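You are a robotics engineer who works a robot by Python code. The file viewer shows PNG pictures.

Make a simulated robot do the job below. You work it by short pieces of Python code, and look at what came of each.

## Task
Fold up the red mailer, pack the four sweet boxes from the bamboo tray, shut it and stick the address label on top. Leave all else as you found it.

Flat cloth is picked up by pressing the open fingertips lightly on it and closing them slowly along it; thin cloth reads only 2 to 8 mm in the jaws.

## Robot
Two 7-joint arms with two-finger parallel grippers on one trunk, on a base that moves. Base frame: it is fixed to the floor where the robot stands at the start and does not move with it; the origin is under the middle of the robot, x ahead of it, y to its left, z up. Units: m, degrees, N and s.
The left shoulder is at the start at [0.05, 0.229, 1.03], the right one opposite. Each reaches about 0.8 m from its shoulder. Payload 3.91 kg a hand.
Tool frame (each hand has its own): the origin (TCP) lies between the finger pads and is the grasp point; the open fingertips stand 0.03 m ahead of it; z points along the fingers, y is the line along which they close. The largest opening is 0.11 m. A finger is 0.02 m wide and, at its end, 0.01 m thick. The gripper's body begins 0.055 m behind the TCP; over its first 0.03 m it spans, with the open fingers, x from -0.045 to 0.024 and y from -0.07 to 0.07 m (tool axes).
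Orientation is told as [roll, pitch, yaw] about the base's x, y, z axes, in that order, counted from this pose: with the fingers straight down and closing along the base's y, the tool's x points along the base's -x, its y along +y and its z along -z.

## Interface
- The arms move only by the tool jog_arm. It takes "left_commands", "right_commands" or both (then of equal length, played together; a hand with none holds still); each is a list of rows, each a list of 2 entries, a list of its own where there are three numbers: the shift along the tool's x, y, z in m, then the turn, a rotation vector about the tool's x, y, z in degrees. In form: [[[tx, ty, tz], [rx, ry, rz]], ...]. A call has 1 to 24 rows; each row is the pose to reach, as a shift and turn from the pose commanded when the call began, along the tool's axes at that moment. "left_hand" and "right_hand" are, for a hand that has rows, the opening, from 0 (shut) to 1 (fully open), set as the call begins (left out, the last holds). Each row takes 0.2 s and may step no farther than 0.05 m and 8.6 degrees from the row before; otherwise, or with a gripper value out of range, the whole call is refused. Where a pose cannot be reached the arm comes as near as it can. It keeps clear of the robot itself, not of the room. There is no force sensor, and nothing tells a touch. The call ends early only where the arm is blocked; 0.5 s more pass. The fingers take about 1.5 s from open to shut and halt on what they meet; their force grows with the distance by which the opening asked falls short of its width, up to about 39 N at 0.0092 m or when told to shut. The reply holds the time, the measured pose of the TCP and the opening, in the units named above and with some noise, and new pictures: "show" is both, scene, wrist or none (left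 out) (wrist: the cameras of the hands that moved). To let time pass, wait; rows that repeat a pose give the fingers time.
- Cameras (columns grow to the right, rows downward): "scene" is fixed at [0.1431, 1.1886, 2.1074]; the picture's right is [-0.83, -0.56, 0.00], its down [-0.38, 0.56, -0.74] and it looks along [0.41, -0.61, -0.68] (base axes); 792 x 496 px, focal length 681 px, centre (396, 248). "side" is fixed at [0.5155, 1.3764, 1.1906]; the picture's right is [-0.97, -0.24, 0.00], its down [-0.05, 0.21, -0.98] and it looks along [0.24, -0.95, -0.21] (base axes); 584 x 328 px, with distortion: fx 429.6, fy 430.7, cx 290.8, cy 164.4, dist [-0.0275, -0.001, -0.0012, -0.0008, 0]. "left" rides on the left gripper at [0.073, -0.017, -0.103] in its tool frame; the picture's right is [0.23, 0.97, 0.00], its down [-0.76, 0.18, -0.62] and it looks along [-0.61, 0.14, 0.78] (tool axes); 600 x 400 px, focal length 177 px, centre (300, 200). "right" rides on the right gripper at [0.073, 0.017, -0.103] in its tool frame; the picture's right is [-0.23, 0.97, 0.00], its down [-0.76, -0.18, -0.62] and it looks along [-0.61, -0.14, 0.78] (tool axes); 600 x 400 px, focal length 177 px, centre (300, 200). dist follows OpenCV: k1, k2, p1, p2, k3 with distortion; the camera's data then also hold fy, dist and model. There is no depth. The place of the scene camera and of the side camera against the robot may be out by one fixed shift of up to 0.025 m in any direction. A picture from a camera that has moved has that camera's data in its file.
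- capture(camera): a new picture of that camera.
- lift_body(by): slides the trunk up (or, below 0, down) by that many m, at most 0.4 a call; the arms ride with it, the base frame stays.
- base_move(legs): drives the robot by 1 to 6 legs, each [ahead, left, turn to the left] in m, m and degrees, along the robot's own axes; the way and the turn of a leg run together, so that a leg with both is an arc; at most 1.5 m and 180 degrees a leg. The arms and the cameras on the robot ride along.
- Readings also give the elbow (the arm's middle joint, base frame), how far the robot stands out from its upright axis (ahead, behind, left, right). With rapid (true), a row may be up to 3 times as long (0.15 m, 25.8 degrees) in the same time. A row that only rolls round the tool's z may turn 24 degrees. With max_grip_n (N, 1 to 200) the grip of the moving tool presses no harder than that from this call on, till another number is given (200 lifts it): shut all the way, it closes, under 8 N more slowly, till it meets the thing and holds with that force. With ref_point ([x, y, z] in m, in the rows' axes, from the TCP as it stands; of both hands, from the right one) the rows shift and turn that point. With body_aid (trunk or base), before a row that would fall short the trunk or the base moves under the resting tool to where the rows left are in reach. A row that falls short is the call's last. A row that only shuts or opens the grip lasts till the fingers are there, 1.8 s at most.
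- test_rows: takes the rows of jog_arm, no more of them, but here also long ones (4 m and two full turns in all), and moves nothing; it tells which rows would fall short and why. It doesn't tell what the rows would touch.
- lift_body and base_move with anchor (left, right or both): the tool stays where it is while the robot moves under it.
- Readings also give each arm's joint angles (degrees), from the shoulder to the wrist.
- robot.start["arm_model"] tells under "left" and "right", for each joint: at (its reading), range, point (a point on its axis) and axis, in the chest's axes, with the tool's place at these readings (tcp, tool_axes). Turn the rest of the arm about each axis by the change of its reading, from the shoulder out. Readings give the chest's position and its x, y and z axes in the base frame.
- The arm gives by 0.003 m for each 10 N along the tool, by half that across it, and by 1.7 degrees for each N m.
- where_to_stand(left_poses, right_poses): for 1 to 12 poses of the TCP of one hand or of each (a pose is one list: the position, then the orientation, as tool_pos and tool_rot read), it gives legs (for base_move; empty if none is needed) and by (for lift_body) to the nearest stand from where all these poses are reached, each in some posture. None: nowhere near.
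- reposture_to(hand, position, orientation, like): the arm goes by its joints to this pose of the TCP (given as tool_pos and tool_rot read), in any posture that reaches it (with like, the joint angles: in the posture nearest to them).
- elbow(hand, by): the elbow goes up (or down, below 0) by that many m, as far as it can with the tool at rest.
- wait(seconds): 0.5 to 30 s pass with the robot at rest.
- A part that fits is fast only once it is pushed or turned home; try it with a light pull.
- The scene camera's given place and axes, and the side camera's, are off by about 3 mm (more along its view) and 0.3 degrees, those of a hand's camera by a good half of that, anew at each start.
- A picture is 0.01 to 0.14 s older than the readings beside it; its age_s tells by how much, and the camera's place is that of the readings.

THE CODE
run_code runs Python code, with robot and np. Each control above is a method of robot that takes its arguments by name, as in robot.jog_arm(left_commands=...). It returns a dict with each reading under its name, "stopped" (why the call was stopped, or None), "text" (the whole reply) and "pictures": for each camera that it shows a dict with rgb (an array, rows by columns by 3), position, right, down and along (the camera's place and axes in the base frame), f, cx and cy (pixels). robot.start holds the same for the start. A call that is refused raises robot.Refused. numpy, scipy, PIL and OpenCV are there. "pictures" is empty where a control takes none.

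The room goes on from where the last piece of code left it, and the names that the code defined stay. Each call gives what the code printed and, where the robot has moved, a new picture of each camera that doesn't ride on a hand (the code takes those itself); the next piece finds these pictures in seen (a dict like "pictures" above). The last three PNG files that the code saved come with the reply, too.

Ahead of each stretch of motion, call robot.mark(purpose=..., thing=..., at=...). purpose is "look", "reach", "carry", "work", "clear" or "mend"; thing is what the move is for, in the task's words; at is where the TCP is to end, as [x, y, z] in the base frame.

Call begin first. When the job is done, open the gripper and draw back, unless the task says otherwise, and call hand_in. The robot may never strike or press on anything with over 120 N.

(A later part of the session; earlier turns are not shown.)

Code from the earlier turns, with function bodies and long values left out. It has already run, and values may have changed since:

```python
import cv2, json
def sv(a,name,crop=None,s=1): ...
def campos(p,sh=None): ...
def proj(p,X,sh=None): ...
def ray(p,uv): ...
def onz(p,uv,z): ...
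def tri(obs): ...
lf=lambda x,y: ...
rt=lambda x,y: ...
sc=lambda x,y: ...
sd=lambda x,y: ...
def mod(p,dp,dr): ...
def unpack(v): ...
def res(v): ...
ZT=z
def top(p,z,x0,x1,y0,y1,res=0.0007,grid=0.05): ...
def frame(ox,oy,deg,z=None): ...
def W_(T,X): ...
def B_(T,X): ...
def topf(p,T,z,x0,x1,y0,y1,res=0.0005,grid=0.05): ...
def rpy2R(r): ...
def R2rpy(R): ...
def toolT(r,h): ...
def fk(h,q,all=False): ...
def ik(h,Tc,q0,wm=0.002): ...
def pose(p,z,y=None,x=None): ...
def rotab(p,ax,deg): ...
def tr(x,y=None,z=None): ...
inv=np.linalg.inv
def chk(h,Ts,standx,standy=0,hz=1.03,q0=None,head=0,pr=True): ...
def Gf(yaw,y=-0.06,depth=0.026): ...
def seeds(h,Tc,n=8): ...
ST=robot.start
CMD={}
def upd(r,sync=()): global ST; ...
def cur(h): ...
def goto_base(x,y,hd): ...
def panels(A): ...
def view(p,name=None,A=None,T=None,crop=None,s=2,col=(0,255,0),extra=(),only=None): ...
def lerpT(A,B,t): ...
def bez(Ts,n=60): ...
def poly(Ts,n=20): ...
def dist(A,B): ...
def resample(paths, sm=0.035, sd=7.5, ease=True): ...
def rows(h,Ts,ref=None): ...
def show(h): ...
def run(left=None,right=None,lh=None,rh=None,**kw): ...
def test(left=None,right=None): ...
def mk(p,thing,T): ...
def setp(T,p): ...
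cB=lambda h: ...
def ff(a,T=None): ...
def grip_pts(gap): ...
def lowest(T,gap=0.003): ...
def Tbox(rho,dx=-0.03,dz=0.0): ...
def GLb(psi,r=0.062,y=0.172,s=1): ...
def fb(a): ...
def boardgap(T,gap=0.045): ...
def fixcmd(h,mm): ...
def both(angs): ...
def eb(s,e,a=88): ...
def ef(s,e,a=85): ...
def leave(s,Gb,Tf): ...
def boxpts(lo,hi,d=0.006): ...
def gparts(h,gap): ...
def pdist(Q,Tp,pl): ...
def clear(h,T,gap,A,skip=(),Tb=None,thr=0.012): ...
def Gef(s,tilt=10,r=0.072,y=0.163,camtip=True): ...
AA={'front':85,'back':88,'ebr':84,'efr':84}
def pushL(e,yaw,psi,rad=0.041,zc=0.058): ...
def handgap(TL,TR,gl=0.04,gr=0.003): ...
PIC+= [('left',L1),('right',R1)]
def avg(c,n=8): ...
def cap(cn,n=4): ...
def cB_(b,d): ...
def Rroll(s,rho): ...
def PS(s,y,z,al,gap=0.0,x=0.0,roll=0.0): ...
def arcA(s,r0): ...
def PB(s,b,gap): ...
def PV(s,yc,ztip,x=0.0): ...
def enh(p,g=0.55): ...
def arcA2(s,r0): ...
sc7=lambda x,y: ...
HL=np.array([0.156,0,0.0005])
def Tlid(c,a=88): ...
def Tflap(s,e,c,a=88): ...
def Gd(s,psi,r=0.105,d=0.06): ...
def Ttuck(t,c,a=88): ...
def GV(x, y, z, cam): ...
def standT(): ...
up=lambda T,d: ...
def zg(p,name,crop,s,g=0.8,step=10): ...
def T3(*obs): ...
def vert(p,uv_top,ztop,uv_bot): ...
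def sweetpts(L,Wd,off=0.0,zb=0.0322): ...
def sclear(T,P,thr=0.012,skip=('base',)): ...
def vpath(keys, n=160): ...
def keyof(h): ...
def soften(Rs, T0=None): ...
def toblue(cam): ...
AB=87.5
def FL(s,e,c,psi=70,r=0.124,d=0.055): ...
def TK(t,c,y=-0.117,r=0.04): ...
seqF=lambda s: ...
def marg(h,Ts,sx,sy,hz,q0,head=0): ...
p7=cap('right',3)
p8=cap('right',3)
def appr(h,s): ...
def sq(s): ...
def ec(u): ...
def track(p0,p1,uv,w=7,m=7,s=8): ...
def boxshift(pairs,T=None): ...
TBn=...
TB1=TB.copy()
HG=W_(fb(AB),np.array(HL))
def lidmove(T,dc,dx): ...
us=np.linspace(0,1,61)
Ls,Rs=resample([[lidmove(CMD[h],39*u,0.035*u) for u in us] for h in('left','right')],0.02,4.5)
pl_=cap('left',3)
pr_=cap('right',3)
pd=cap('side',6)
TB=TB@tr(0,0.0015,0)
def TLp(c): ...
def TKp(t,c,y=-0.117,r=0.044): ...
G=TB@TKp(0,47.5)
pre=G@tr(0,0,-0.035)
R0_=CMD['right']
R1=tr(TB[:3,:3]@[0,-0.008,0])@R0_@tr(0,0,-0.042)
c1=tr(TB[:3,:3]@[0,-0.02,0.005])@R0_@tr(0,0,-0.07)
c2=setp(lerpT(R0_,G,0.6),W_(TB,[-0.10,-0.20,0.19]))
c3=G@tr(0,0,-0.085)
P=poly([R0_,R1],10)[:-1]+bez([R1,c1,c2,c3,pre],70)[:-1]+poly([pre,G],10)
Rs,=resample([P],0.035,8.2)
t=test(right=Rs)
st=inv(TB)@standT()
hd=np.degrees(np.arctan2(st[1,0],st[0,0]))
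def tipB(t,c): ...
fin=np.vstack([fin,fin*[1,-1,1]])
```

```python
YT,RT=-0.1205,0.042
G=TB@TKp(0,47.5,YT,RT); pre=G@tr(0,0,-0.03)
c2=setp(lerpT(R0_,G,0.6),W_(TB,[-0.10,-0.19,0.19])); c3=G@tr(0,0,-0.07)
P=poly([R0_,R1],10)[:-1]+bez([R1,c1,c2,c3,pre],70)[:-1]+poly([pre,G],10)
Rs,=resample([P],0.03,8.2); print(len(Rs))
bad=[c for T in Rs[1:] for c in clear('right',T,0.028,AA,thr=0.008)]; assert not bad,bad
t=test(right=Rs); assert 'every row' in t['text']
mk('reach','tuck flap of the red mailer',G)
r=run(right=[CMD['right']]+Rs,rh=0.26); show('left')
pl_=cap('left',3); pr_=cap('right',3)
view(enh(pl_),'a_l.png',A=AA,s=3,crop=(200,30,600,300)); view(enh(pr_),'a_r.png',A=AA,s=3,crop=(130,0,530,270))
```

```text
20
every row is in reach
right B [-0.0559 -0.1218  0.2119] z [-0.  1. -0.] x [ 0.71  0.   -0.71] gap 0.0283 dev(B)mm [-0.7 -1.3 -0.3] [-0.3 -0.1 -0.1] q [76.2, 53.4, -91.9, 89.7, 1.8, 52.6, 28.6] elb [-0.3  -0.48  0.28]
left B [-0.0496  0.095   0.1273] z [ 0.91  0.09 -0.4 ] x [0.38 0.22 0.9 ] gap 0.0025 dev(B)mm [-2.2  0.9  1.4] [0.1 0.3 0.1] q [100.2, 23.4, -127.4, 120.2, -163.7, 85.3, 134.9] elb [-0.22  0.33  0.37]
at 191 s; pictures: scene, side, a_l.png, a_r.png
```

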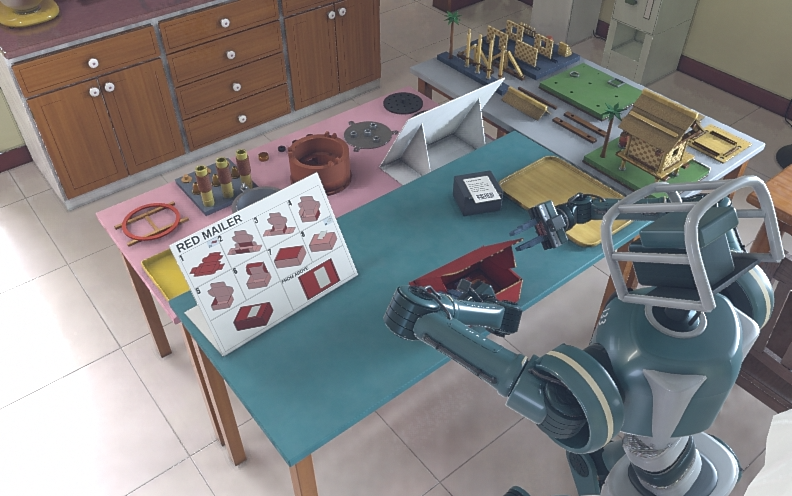

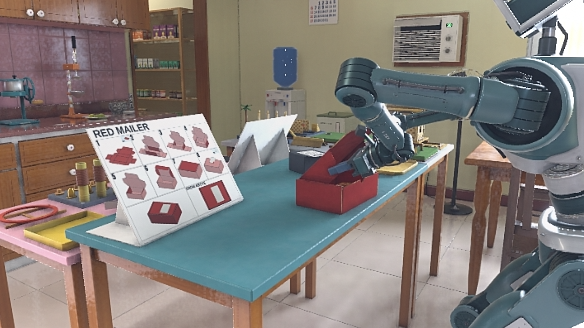

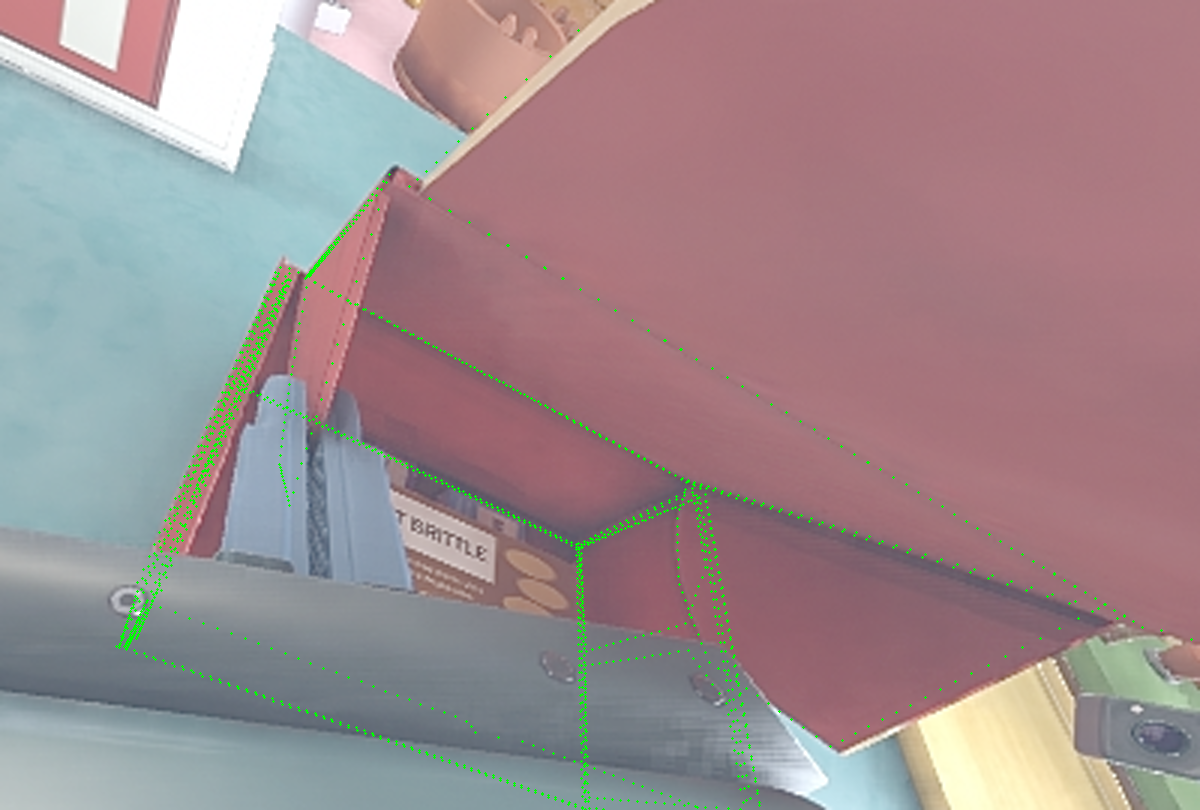

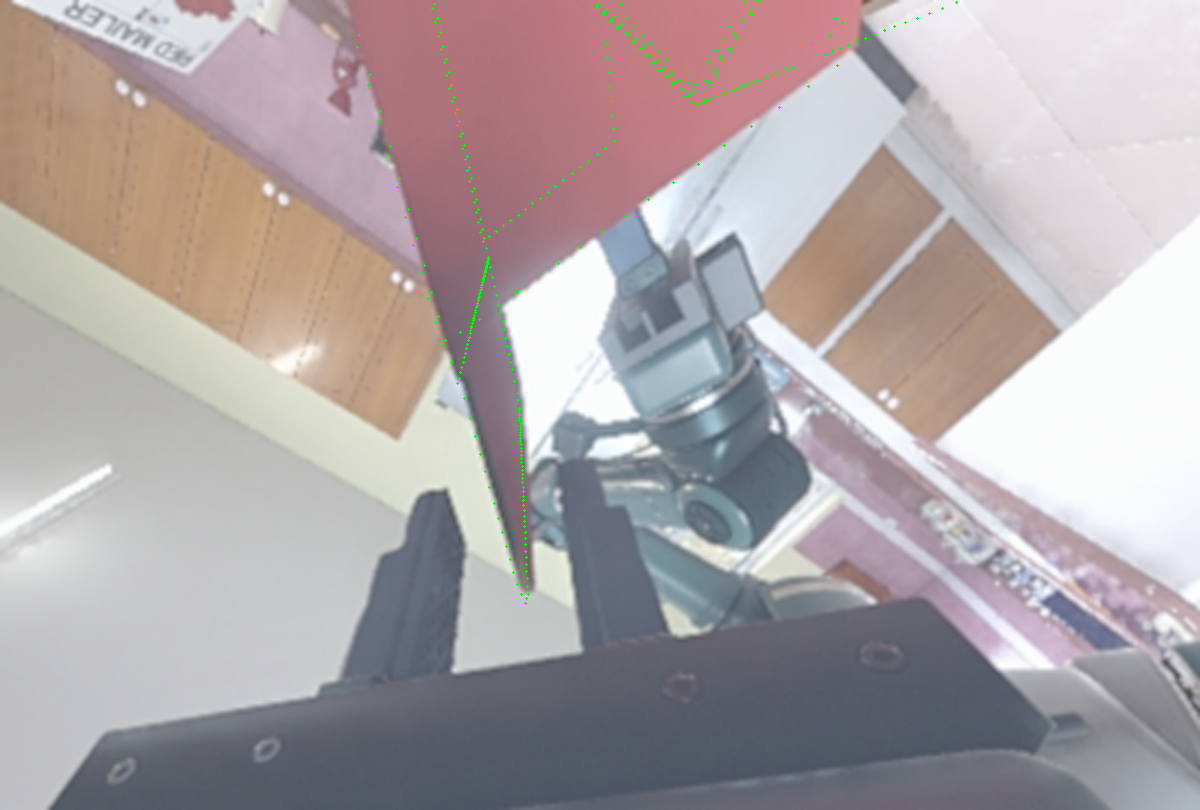

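```python
YT=-0.1185
mk('reach','tuck flap of the red mailer',TB@TKp(0,47.5,YT,RT))
r=run(right=[TB@TKp(0,47.5,YT,RT)]*4,rh=0,max_grip_n=30)
L0=CMD['left']; L1=tr(TB[:3,:3]@[0,0.008,0])@L0@tr(0,0,-0.042)
LH=TB@GV(-0.028,0.02,0.205,0)
L2=setp(lerpT(L0,LH,0.1),W_(TB,[-0.095,0.165,0.165]))
pl1=poly([L0,L1],10)[:-1]+bez([L1,tr(TB[:3,:3]@[0,0.018,0])@L0@tr(0,0,-0.062),L2],20)
La,=resample([pl1],0.03,8,ease=False)
pl2=bez([L2,setp(lerpT(L0,LH,0.35),W_(TB,[-0.085,0.215,0.21])),setp(lerpT(L0,LH,0.7),W_(TB,[-0.06,0.15,0.27])),setp(LH,W_(TB,[-0.035,0.03,0.25])),LH],80)
def tc(u): return 103*u,47.5+11.5*np.clip((u-0.55)/0.45,0,1)**1.5
N=17; us=np.r_[0.5,np.ones(N-2),0.5].cumsum(); us/=us[-1]
Lb=[pl2[int(round(80*u))] for u in us]; Rb=[TB@TKp(*tc(u),YT,RT) for u in us]
Ls=La+Lb; Rs=[CMD['right']]*len(La)+Rb; tcs=[(0,47.5)]*len(La)+[tc(u) for u in us]
prev=L0
for a,b,(t_,c_) in zip(Ls,Rs,tcs):
    A=dict(AA,lid=c_,tuck=t_,dl=89.5)
    print(round(t_),round(c_),np.round((inv(TB)@a)[:3,3],3),np.round(dist(prev,a),3),clear('left',a,0.03,A,thr=0.02),clear('right',b,0.003,A,skip=('tuck',),thr=0.01),round(handgap(a,b,0.03,0.003),3)); prev=a
t=test(left=Ls,right=Rs)
```

```text
right B [-0.0561 -0.1175  0.2117] z [ 0.  1. -0.] x [ 0.71 -0.   -0.7 ] gap 0.0022 dev(B)mm [-0.8  1.  -0.5] [ 0.   0.  -0.2] q [76.1, 53.2, -91.8, 89.8, 1.7, 52.2, 28.4] elb [-0.29 -0.48  0.28]
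0 48 [-0.074  0.097  0.138] [0.029 0.   ] ['f--dl 1'] [] 0.135
0 48 [-0.095  0.11   0.149] [0.027 0.756] [] [] 0.152
0 48 [-0.098  0.137  0.158] [0.029 2.826] [] [] 0.177
0 48 [-0.095  0.165  0.165] [0.029 3.19 ] [] [] 0.202
3 48 [-0.094  0.17   0.17 ] [0.007 1.718] [] [] 0.205
10 48 [-0.09   0.178  0.184] [0.017 5.419] [] [] 0.212
16 48 [-0.087  0.18   0.193] [0.01  3.794] [] [] 0.213
23 48 [-0.082  0.178  0.206] [0.014 5.882] [] [] 0.212
29 48 [-0.078  0.173  0.214] [0.01  3.998] [] [] 0.208
35 48 [-0.073  0.162  0.225] [0.016 6.023] [] [] 0.2
42 48 [-0.069  0.153  0.231] [0.012 3.979] [] [] 0.195
48 48 [-0.062  0.135  0.238] [0.02 5.82] [] [] 0.185
55 48 [-0.058  0.123  0.241] [0.014 3.723] [] [] 0.18
61 48 [-0.052  0.102  0.243] [0.021 5.247] [] [] 0.167
68 49 [-0.048  0.088  0.242] [0.014 3.212] [] [] 0.155
74 50 [-0.042  0.068  0.239] [0.021 4.281] [] [] 0.137
80 52 [-0.039  0.055  0.236] [0.014 2.432] [] ['f+-dr 7'] 0.126
87 54 [-0.034  0.039  0.228] [0.019 2.899] [] ['f+-dr 3'] 0.112
93 56 [-0.032  0.03   0.221] [0.011 1.366] [] ['f+-dr 2'] 0.105
100 58 [-0.029  0.021  0.209] [0.015 1.077] ['f+-lid 16', 'f+-tuck 15', 'f--lid 16', 'f--tuck 15'] ['f+-dr -0'] 0.097
103 59 [-0.028  0.02   0.205] [0.005 0.075] ['f+-lid 14', 'f+-tuck 14', 'f--lid 14', 'f--tuck 14'] ['f+-dr -1'] 0.095
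every row is in reach
at 192 s; pictures: scene, side
```

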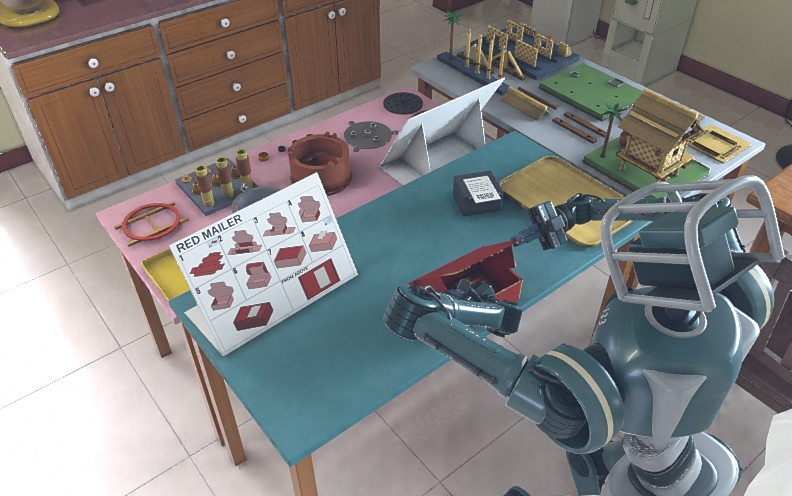

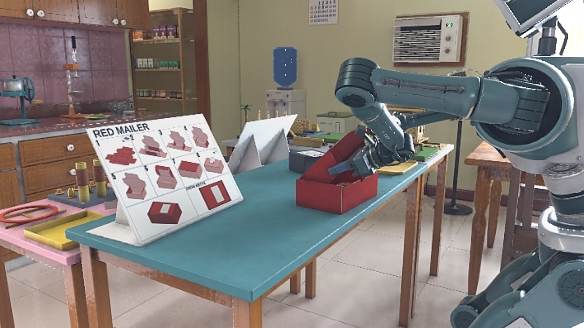

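```python
pl2=bez([L2,setp(lerpT(L0,LH,0.35),W_(TB,[-0.085,0.215,0.21])),setp(lerpT(L0,LH,0.7),W_(TB,[-0.06,0.15,0.27])),setp(LH,W_(TB,[-0.035,0.03,0.25])),LH],640)
def tc(u): return 101.5*u,47.5+12.5*np.clip((u-0.55)/0.45,0,1)**1.5
Lb=[pl2[int(round(640*u))] for u in us]; Rb=[TB@TKp(*tc(u),YT,RT) for u in us]
Ls=[L0]+La+Lb; Rs=[CMD['right']]*(1+len(La))+Rb
mk('work','tuck flap of the red mailer',Rs[-1])
r=run(left=Ls,right=Rs,lh=0.3)
AA.update(lid=60,tuck=101.5,dl=89.5)
pl_=cap('left',3); pr_=cap('right',3); ps=cap('scene',6); pd=cap('side',6)
view(enh(pl_),'a_l.png',A=AA,s=2); view(enh(pr_),'a_r.png',A=AA,s=3,crop=(130,0,530,270)); view(enh(pd,0.7),'a2.png',A=AA,s=7,crop=(280,100,410,225))
```

```text
Traceback (most recent call last):
  File "code105", line 7, in <module>
    r=run(left=Ls,right=Rs,lh=0.3)
  File "code12", line 45, in run
    r=robot.jog_arm(**arg); upd(r)
Refused: row 21 steps farther than a row can; nothing moved
at 192 s; pictures: scene, side
```

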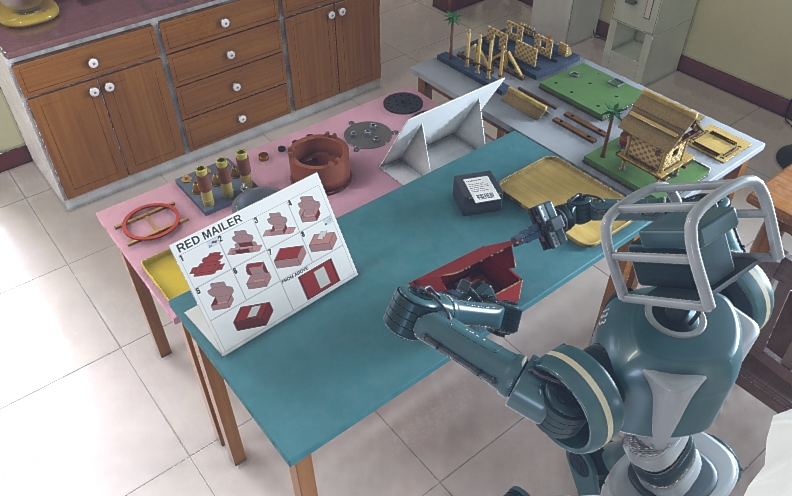

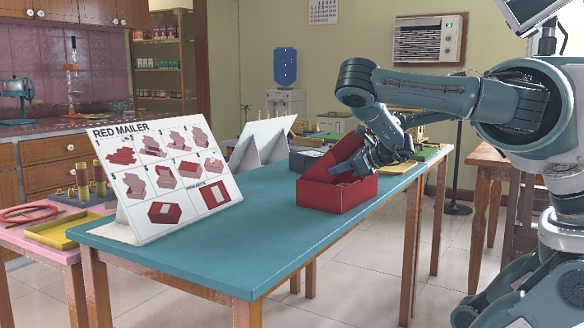

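```python
ud=np.linspace(0,1,161)
Lb,Rb=resample([[pl2[int(round(640*u))] for u in ud],[TB@TKp(*tc(u),YT,RT) for u in ud]],0.03,6.8); print(len(Lb))
Ls=[L0]+La+Lb; Rs=[CMD['right']]*(1+len(La))+Rb
r=run(left=Ls,right=Rs,lh=0.3)
AA.update(lid=60,tuck=101.5,dl=89.5)
pl_=cap('left',3); pr_=cap('right',3); ps=cap('scene',6); pd=cap('side',6)
view(enh(pl_),'a_l.png',A=AA,s=2); view(enh(pr_),'a_r.png',A=AA,s=3,crop=(130,0,530,270)); view(enh(pd,0.7),'a2.png',A=AA,s=7,crop=(280,100,410,225))
```

```text
18
left B [-0.0298  0.0216  0.2061] z [ 0.01 -0.   -1.  ] x [ 1.   -0.    0.01] gap 0.0334 dev(B)mm [-1.8  1.6  1.1] [-0.1  0.3  0. ] q [110.7, 10.0, -110.9, 72.2, -65.3, 80.8, 55.2] elb [-0.21  0.26  0.43]
right B [-0.0626 -0.1167  0.1172] z [-0.    1.    0.01] x [ 0.36 -0.    0.93] gap 0.0017 dev(B)mm [-2.1  1.8 -0.9] [0.1 0.3 0.4] q [47.4, 45.9, -64.6, 81.2, -19.7, 58.1, -82.1] elb [-0.32 -0.45  0.19]
at 197 s; pictures: scene, side, a_l.png, a_r.png, a2.png
```

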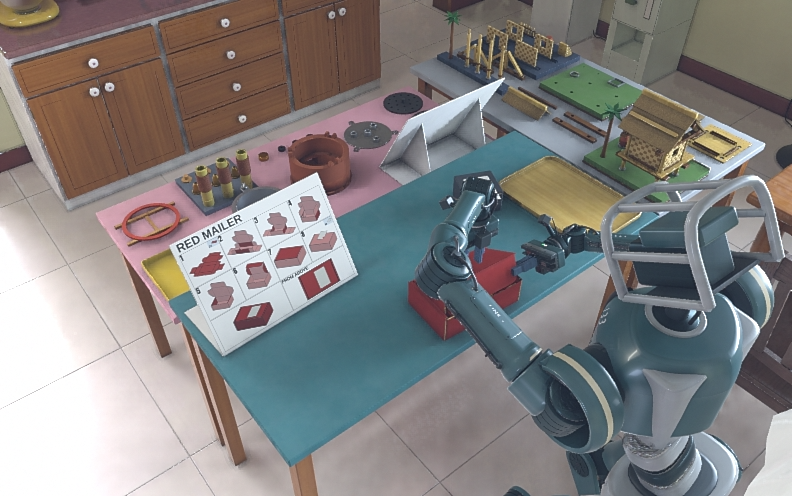

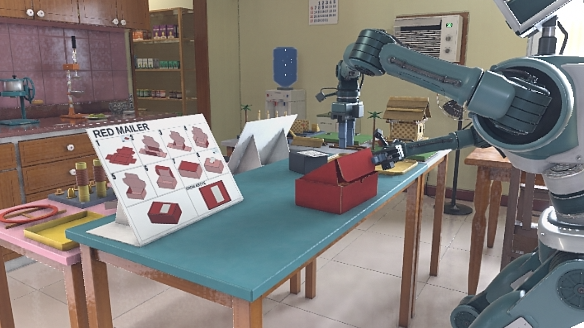

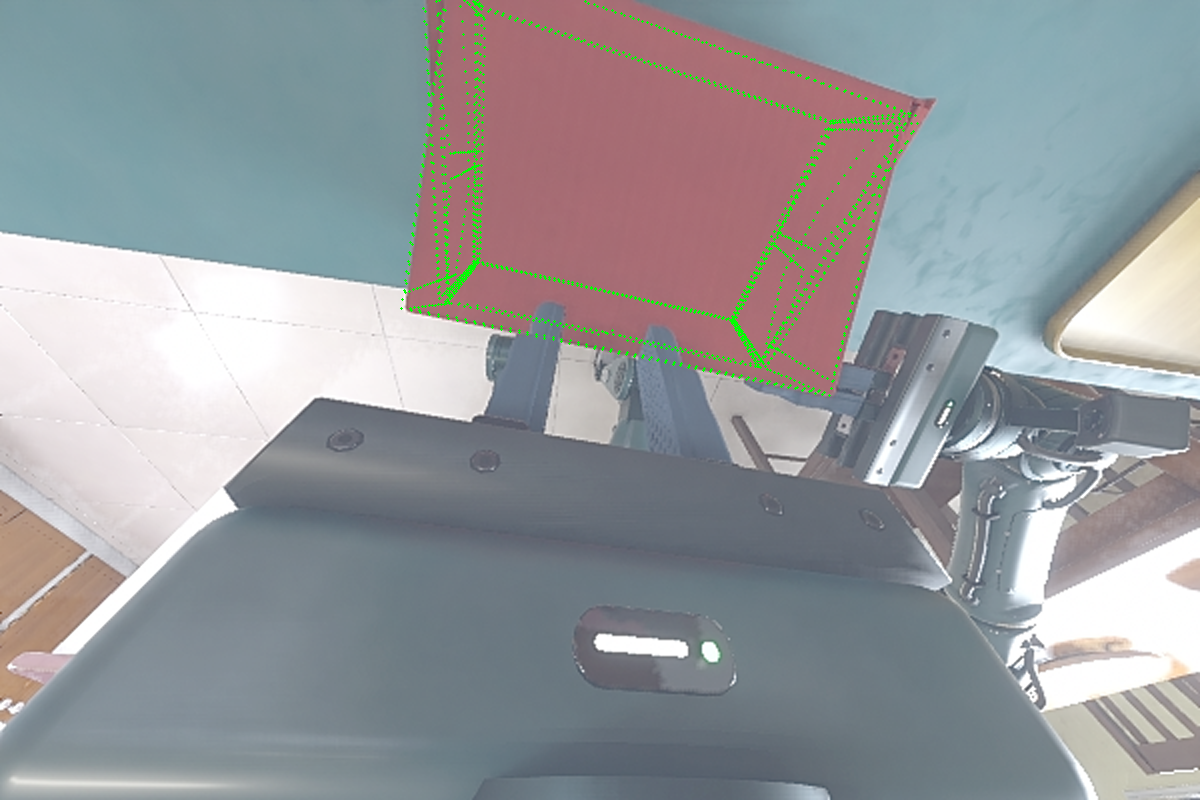

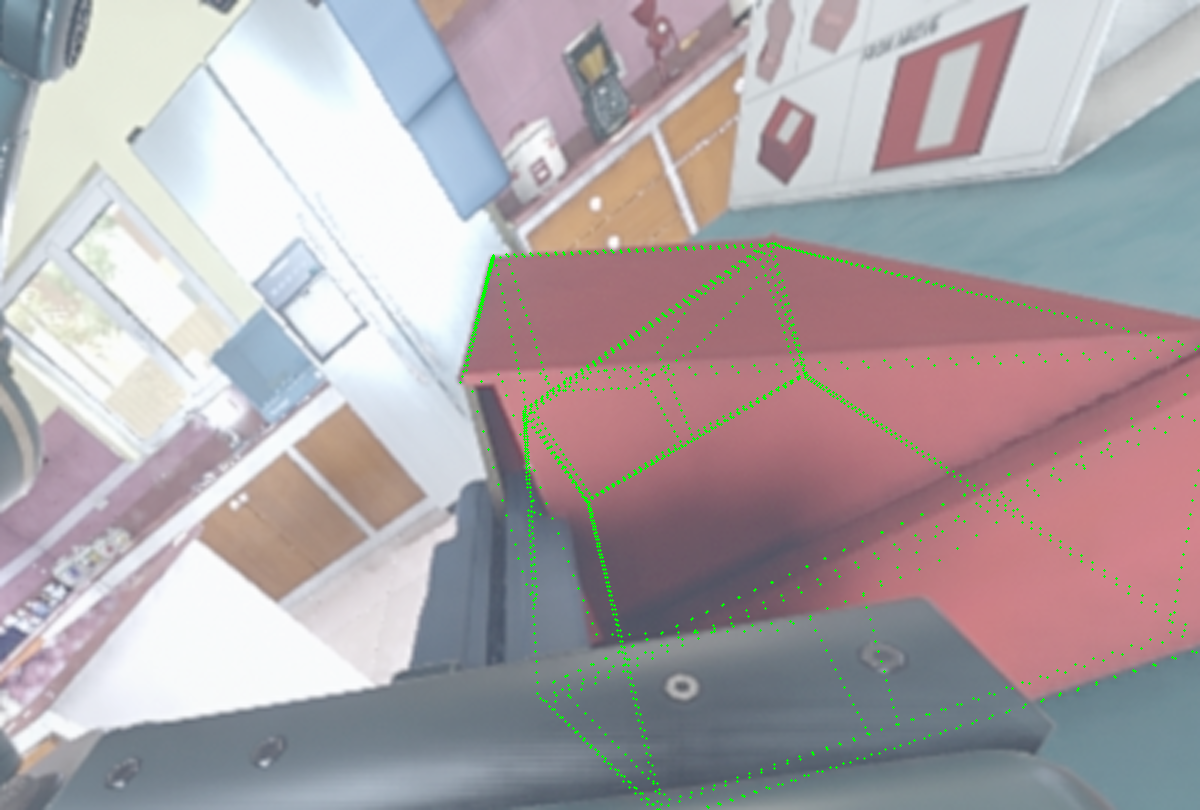

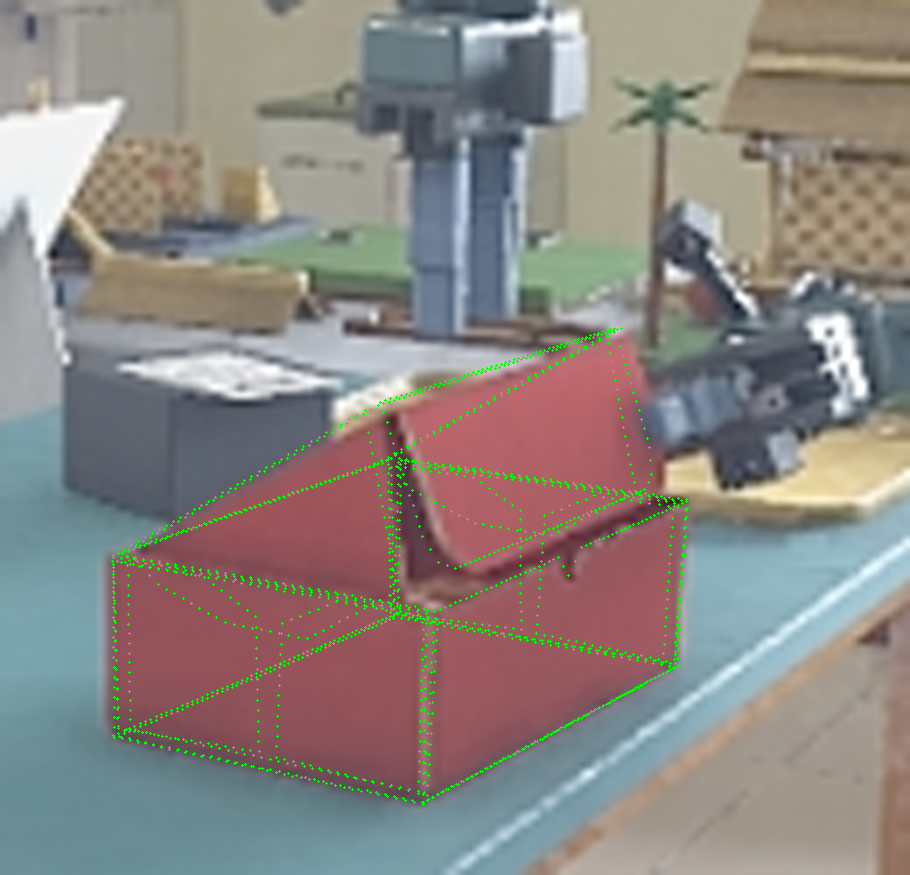

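```python
sv(enh(pd,0.7),'a1.png',crop=(288,138,388,220),s=12)
view(enh(ps,0.7),'a2.png',A=AA,s=8,crop=(400,235,540,345))
sv(enh(pr_,0.6),'a3.png',crop=(250,50,600,260),s=4)
```

```text
at 197 s; pictures: a1.png, a2.png, a3.png
```

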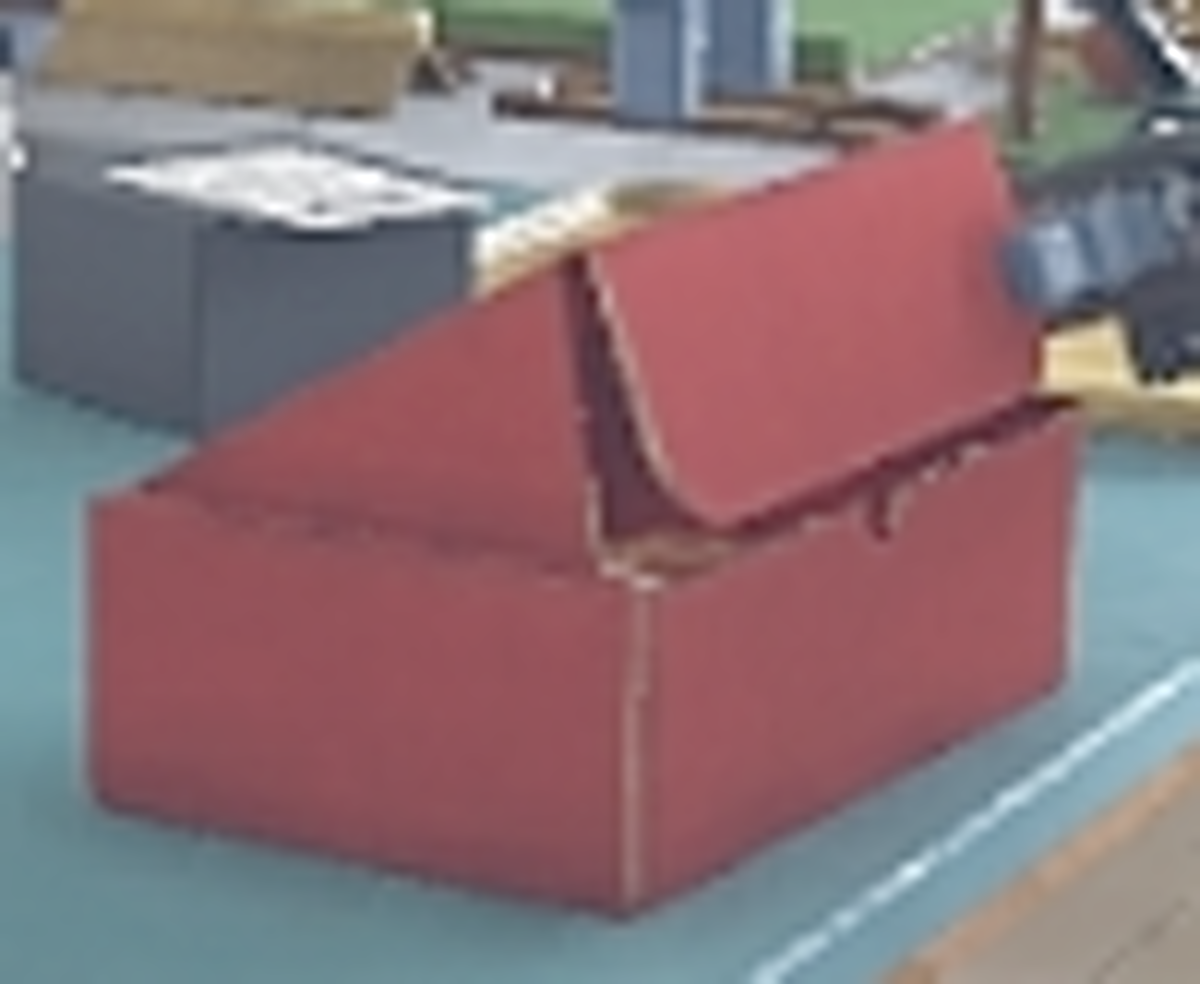

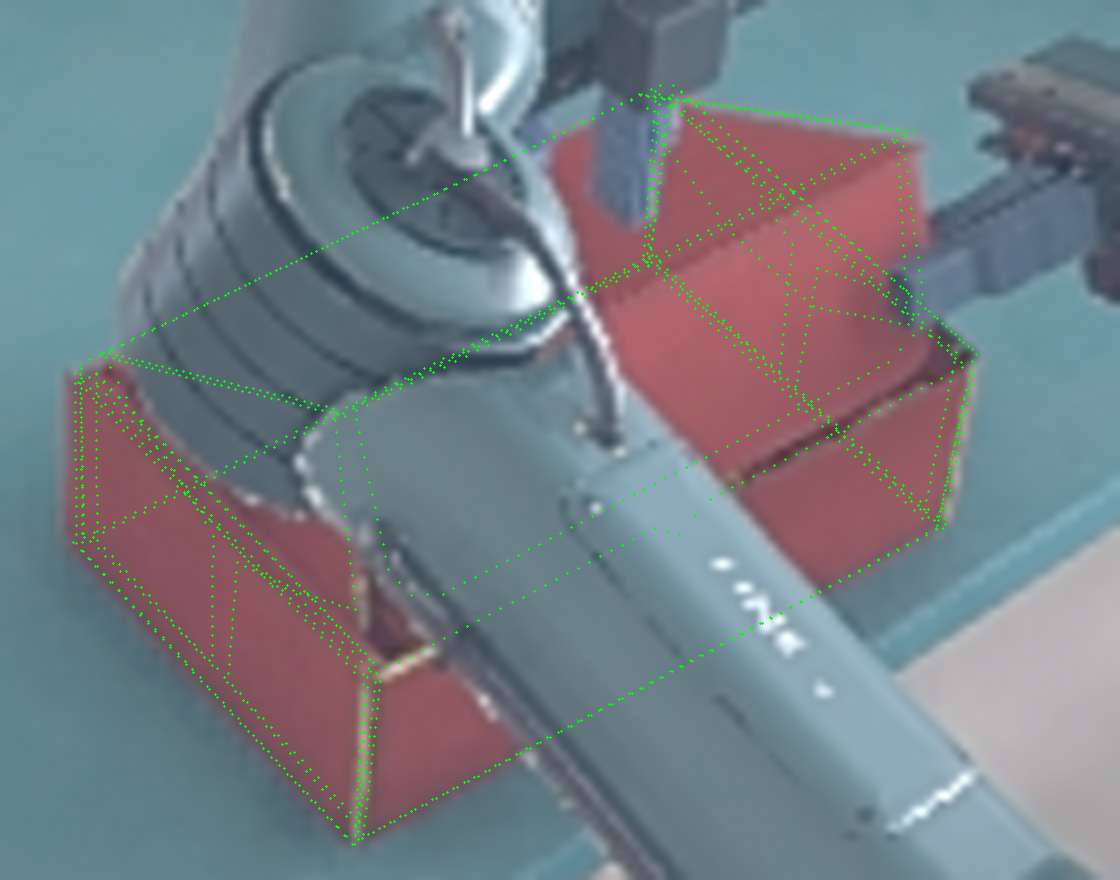

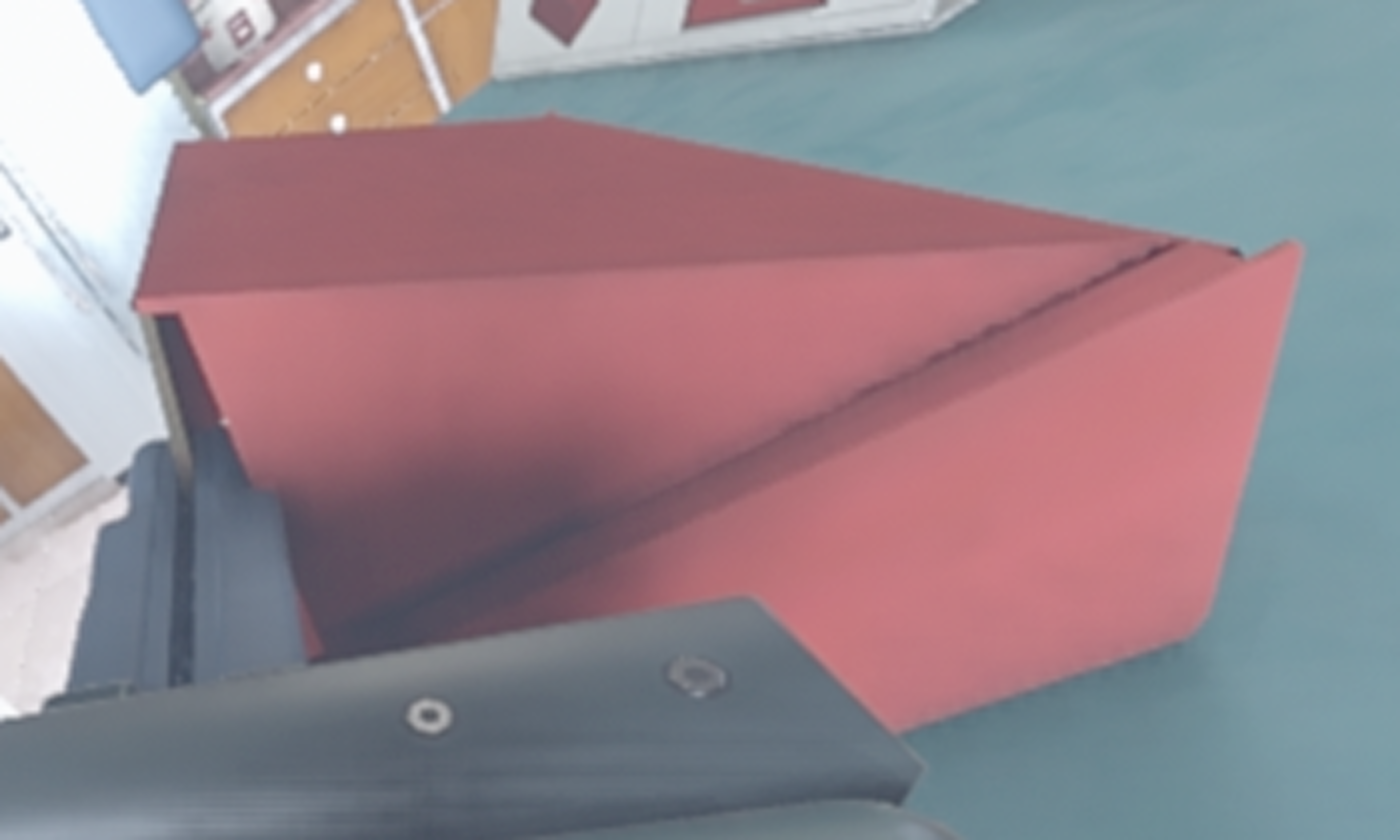

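```python
print('P1',T3((pl_,(467.5,50)),(pr_,(575.5,111.3))))
print('P3',T3((pl_,(416.5,197.5)),(pr_,(283.8,124.5))),T3((pl_,(416.5,197.5)),(pr_,(283.8,124.5)),(ps,(515.2,253.1)),(pd,(369.8,148))))
print('P4',T3((pl_,(203.5,155)),(pr_,(293.8,85.8))),T3((pl_,(203.5,155)),(pr_,(293.8,85.8)),(pd,(336.3,159))))
print('P5',np.round(B_(TB,onz(pr_,(551,208),ZT)),4))
print('P6',T3((pd,(295.3,179.7)),(ps,(408.3,282)),(pr_,(388,78.3))))
print('P7',T3((pd,(342.2,186.5)),(ps,(447.5,319.6))),'P8',T3((pd,(378,171.8)),(ps,(521.6,280.3))))
print('model lid corners',np.round(W_(TLp(60),np.array([[0.3035,-0.11,0],[0.3035,0.11,0]])),4),'tip',tipB(101.5,60))
def lineXZ(obs):
    # line parallel to box y seen in several pictures -> (x,z)
    A=[];b=[]
    for p,uv in obs:
        d=TB[:3,:3].T@ray(p,np.array(uv,float)); o=B_(TB,campos(p)); n=np.array([d[2],-d[0]]); n/=np.linalg.norm(n); A.append(n); b.append(n@o[[0,2]])
    x=np.linalg.lstsq(np.array(A),np.array(b),rcond=None)[0]; return np.round(x,4),np.round(np.array(A)@x-b,4),np.round(A,2)
print('tuck tip',lineXZ([(pd,(288+760/12,138+518/12)),(pd,(288+1000/12,138+408/12)),(ps,(400+760/8,235+457/8)),(ps,(400+900/8,235+380/8))]))
print('front top',lineXZ([(pd,(288+800/12,138+528/12)),(pd,(288+1020/12,138+432/12)),(ps,(400+770/8,235+474/8)),(ps,(400+930/8,235+385/8)),(ps,(400+410/8,235+663/8))]))
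```

```text
P1 (array([ 0.0851, -0.1207,  0.0814]), [array([-0.5,  0.3]), array([ 1.3, -0.6])])
P3 (array([-0.044 , -0.1105,  0.1586]), [array([-0. ,  0.2]), array([0.3, 0. ])]) (array([-0.0455, -0.1112,  0.1568]), [array([-1.3,  0.3]), array([0. , 4.5]), array([-0.5, -1.5]), array([-0.8, -1. ])])
P4 (array([-0.0454,  0.1075,  0.1577]), [array([-0. ,  0.2]), array([ 0.1, -0. ])]) (array([-0.0461,  0.1076,  0.157 ]), [array([0.3, 0.6]), array([0.1, 0.7]), array([-1.5, -1.1])])
P5 [ 0.086  -0.1193  0.    ]
P6 (array([0.0812, 0.1223, 0.0786]), [array([-0.7, -0.1]), array([-0.3, -1.3]), array([-0.8,  1.6])])
P7 (array([-0.0804,  0.1194,  0.0817]), [array([0.5, 0.2]), array([-0.2, -0.2])]) P8 (array([-0.0774, -0.1185,  0.0784]), [array([0.1, 0. ]), array([-0. , -0.1])])
model lid corners [[-0.0454 -0.11    0.1573]
 [-0.0454  0.11    0.1573]] tip [-0.07196722  0.          0.08824721]
tuck tip (array([-0.0762,  0.0857]), array([-0.0008,  0.0008, -0.0005,  0.0006]), array([[-0.48, -0.88],
       [-0.48, -0.88],
       [-0.83, -0.56],
       [-0.83, -0.56]]))
front top (array([-0.0796,  0.0797]), array([ 0.    , -0.    , -0.0004,  0.001 , -0.0006]), array([[-0.49, -0.87],
       [-0.49, -0.87],
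       [-0.83, -0.56],
       [-0.83, -0.56],
       [-0.83, -0.56]]))
at 197 s; pictures: none, as the robot has not moved
```

```python
Tc=cur('right')
def ony(p,uv,y):
    d=TB[:3,:3].T@ray(p,np.array(uv,float)); o=B_(TB,campos(p)); return o+d*(y-o[1])/d[1]
for nm,uv,y in(('flap',(250+178/4,50+312/4),-0.1125),('flap',(250+232/4,50+445/4),-0.1125),('flap',(250+250/4,50+487/4),-0.1125),('flap',(250+322/4,50+652/4),-0.1125),('tuck',(250+146/4,50+318/4),-0.1065),('tuck',(250+183/4,50+470/4),-0.1065)):
    X=ony(pr_,uv,y); print(nm,np.round(X,4),'tool',np.round(B_(Tc,W_(TB,X)),4))
zg(pr_,'a1.png',(265,110,345,225),10,g=0.45)
```

```text
flap [-0.0397 -0.1125  0.154 ] tool [0.0425 0.0079 0.0044]
flap [-0.0447 -0.1125  0.1318] tool [0.02   0.0114 0.0043]
flap [-0.0464 -0.1125  0.1234] tool [0.0117 0.0128 0.0042]
flap [-0.0546 -0.1125  0.0826] tool [-0.0294  0.0202  0.004 ]
tuck [-0.0455 -0.1065  0.1547] tool [0.0411 0.0023 0.0104]
tuck [-0.056  -0.1065  0.1301] tool [0.0143 0.0016 0.0102]
at 197 s; pictures: a1.png
```

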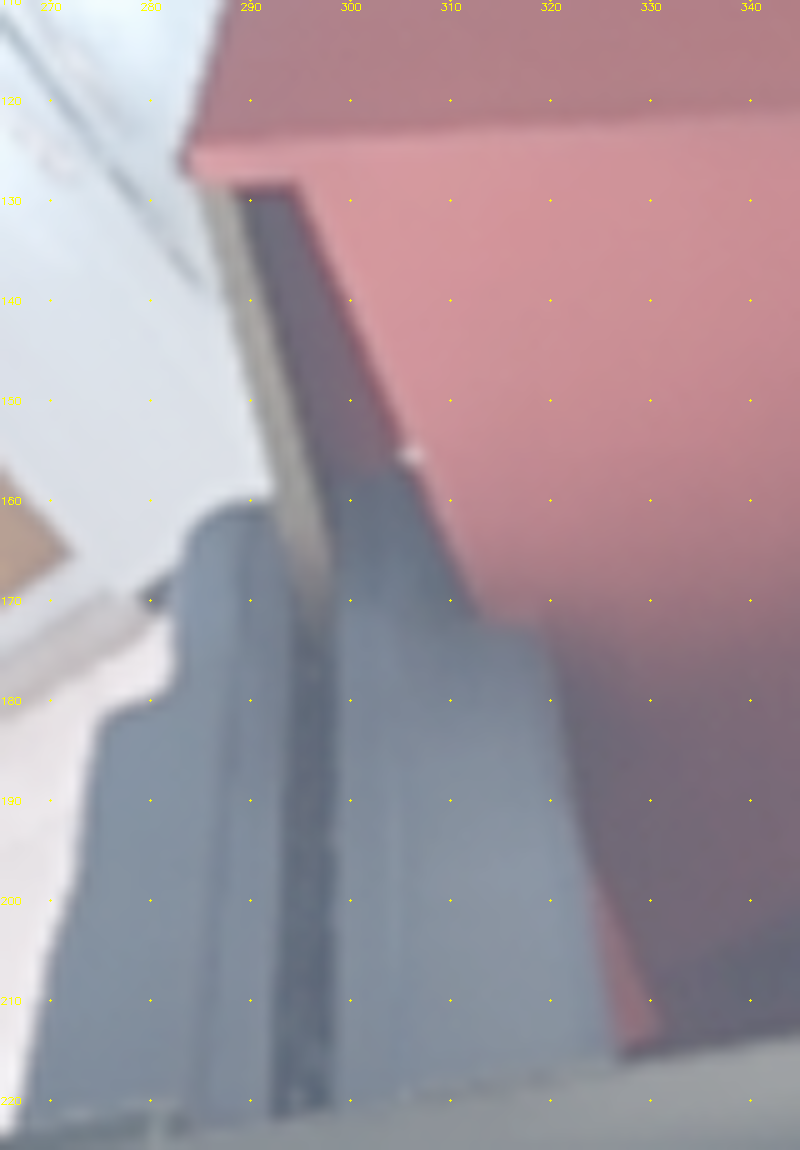

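```python
ps=cap('scene',10); pd=cap('side',10)
from scipy.ndimage import map_coordinates
def prof(p,y0,y1,z=0.08,xs=np.arange(-0.092,-0.05,0.0005)):
    ys=np.linspace(y0,y1,60); X,Y=np.meshgrid(xs,ys,indexing='ij')
    uv=proj(p,W_(TB,np.stack([X.ravel(),Y.ravel(),np.full(X.size,z)],1)))-0.5
    return xs,np.stack([map_coordinates(p['rgb'][...,k].astype(float),[uv[:,1],uv[:,0]],order=3).reshape(X.shape).mean(1) for k in range(3)],1)
im=np.full((900,1200,3),255,np.uint8)
def plot(k,xs,v,lab):
    ox,oy=(k%2)*600,(k//2)*300
    for x in np.arange(-0.09,-0.0499,0.005):
        u=int(ox+(x+0.092)/0.042*590); cv2.line(im,(u,oy),(u,oy+280),(220,220,220),1); cv2.putText(im,'%d'%round(x*1000),(u-14,oy+293),0,.4,(0,0,0),1)
    for c,col in enumerate(((255,0,0),(0,160,0),(0,0,255))):
        cv2.polylines(im,[np.stack([ox+(xs+0.092)/0.042*590,oy+280-v[:,c]*1.5],1).astype(np.int32)],False,col,1)
    cv2.putText(im,lab,(ox+10,oy+15),0,.5,(0,0,0),1)
plot(0,*prof(ps,-0.08,-0.03),'scene y -80..-30'); plot(1,*prof(ps,0.095,0.11),'scene y 95..110'); plot(2,*prof(pd,-0.07,-0.02),'side y -70..-20'); plot(3,*prof(pd,0.02,0.07),'side y 20..70'); plot(4,*prof(ps,-0.112,-0.1),'scene y -112..-100'); plot(5,*prof(pd,0.09,0.11),'side y 90..110')
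sv(im,'a1.png')
for p in(ps,pd):
    d=np.array([-0.078,0,0.08])-B_(TB,campos(p)); print('dx/dz',d[0]/d[2])
```

```text
dx/dz -0.6776604512208344
dx/dz -1.7797247520223771
at 197 s; pictures: a1.png
```

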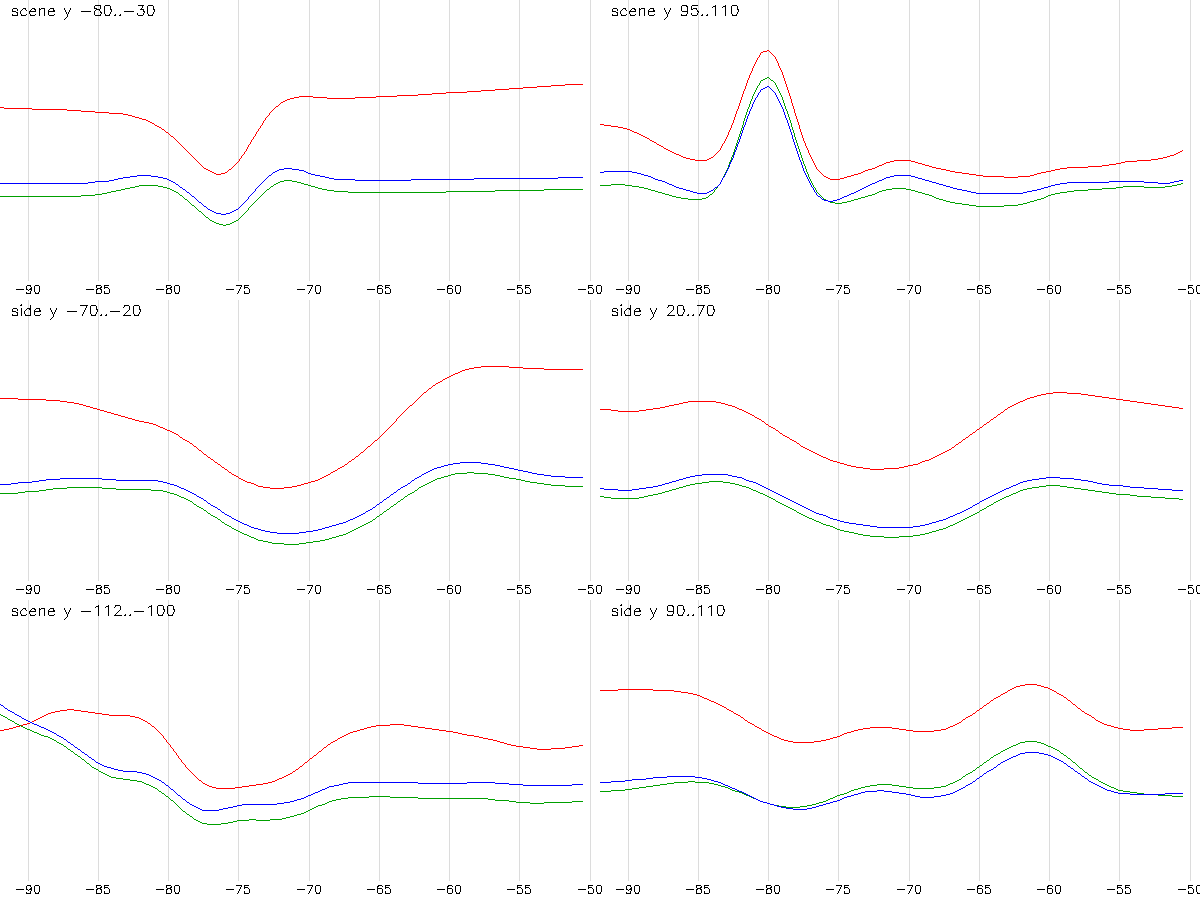

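```python
sv(topf(enh(pl_,0.7),TB,0.081,0.02,0.11,-0.14,0.0,res=0.00015,grid=0.01),'a1.png')
for nm,uv,y in(('outer wall rear top',(575.5,111.3),-0.1215),('back wall end',(250+1240/4,50+251/4),-0.118),('lid rear',(545,110.3),-0.111),('outer wall rear bottom',(551,208),-0.1215)):
    print(nm,np.round(ony(pr_,uv,y),4))
rs=[p for c,p in PIC if c=='right']
sv(topf(enh(p7,0.7),TB1,0.081,0.02,0.11,-0.14,0.0,res=0.00015,grid=0.01),'a2.png')
sv(topf(enh(p8,0.7),TB1,0.081,-0.1,0.11,-0.14,0.0,res=0.00025,grid=0.01),'a3.png')
```

```text
outer wall rear top [ 0.0837 -0.1215  0.0822]
back wall end [ 0.0809 -0.118   0.0824]
lid rear [ 0.0807 -0.111   0.0823]
outer wall rear bottom [ 0.0837 -0.1215  0.0039]
at 197 s; pictures: a1.png, a2.png, a3.png
```

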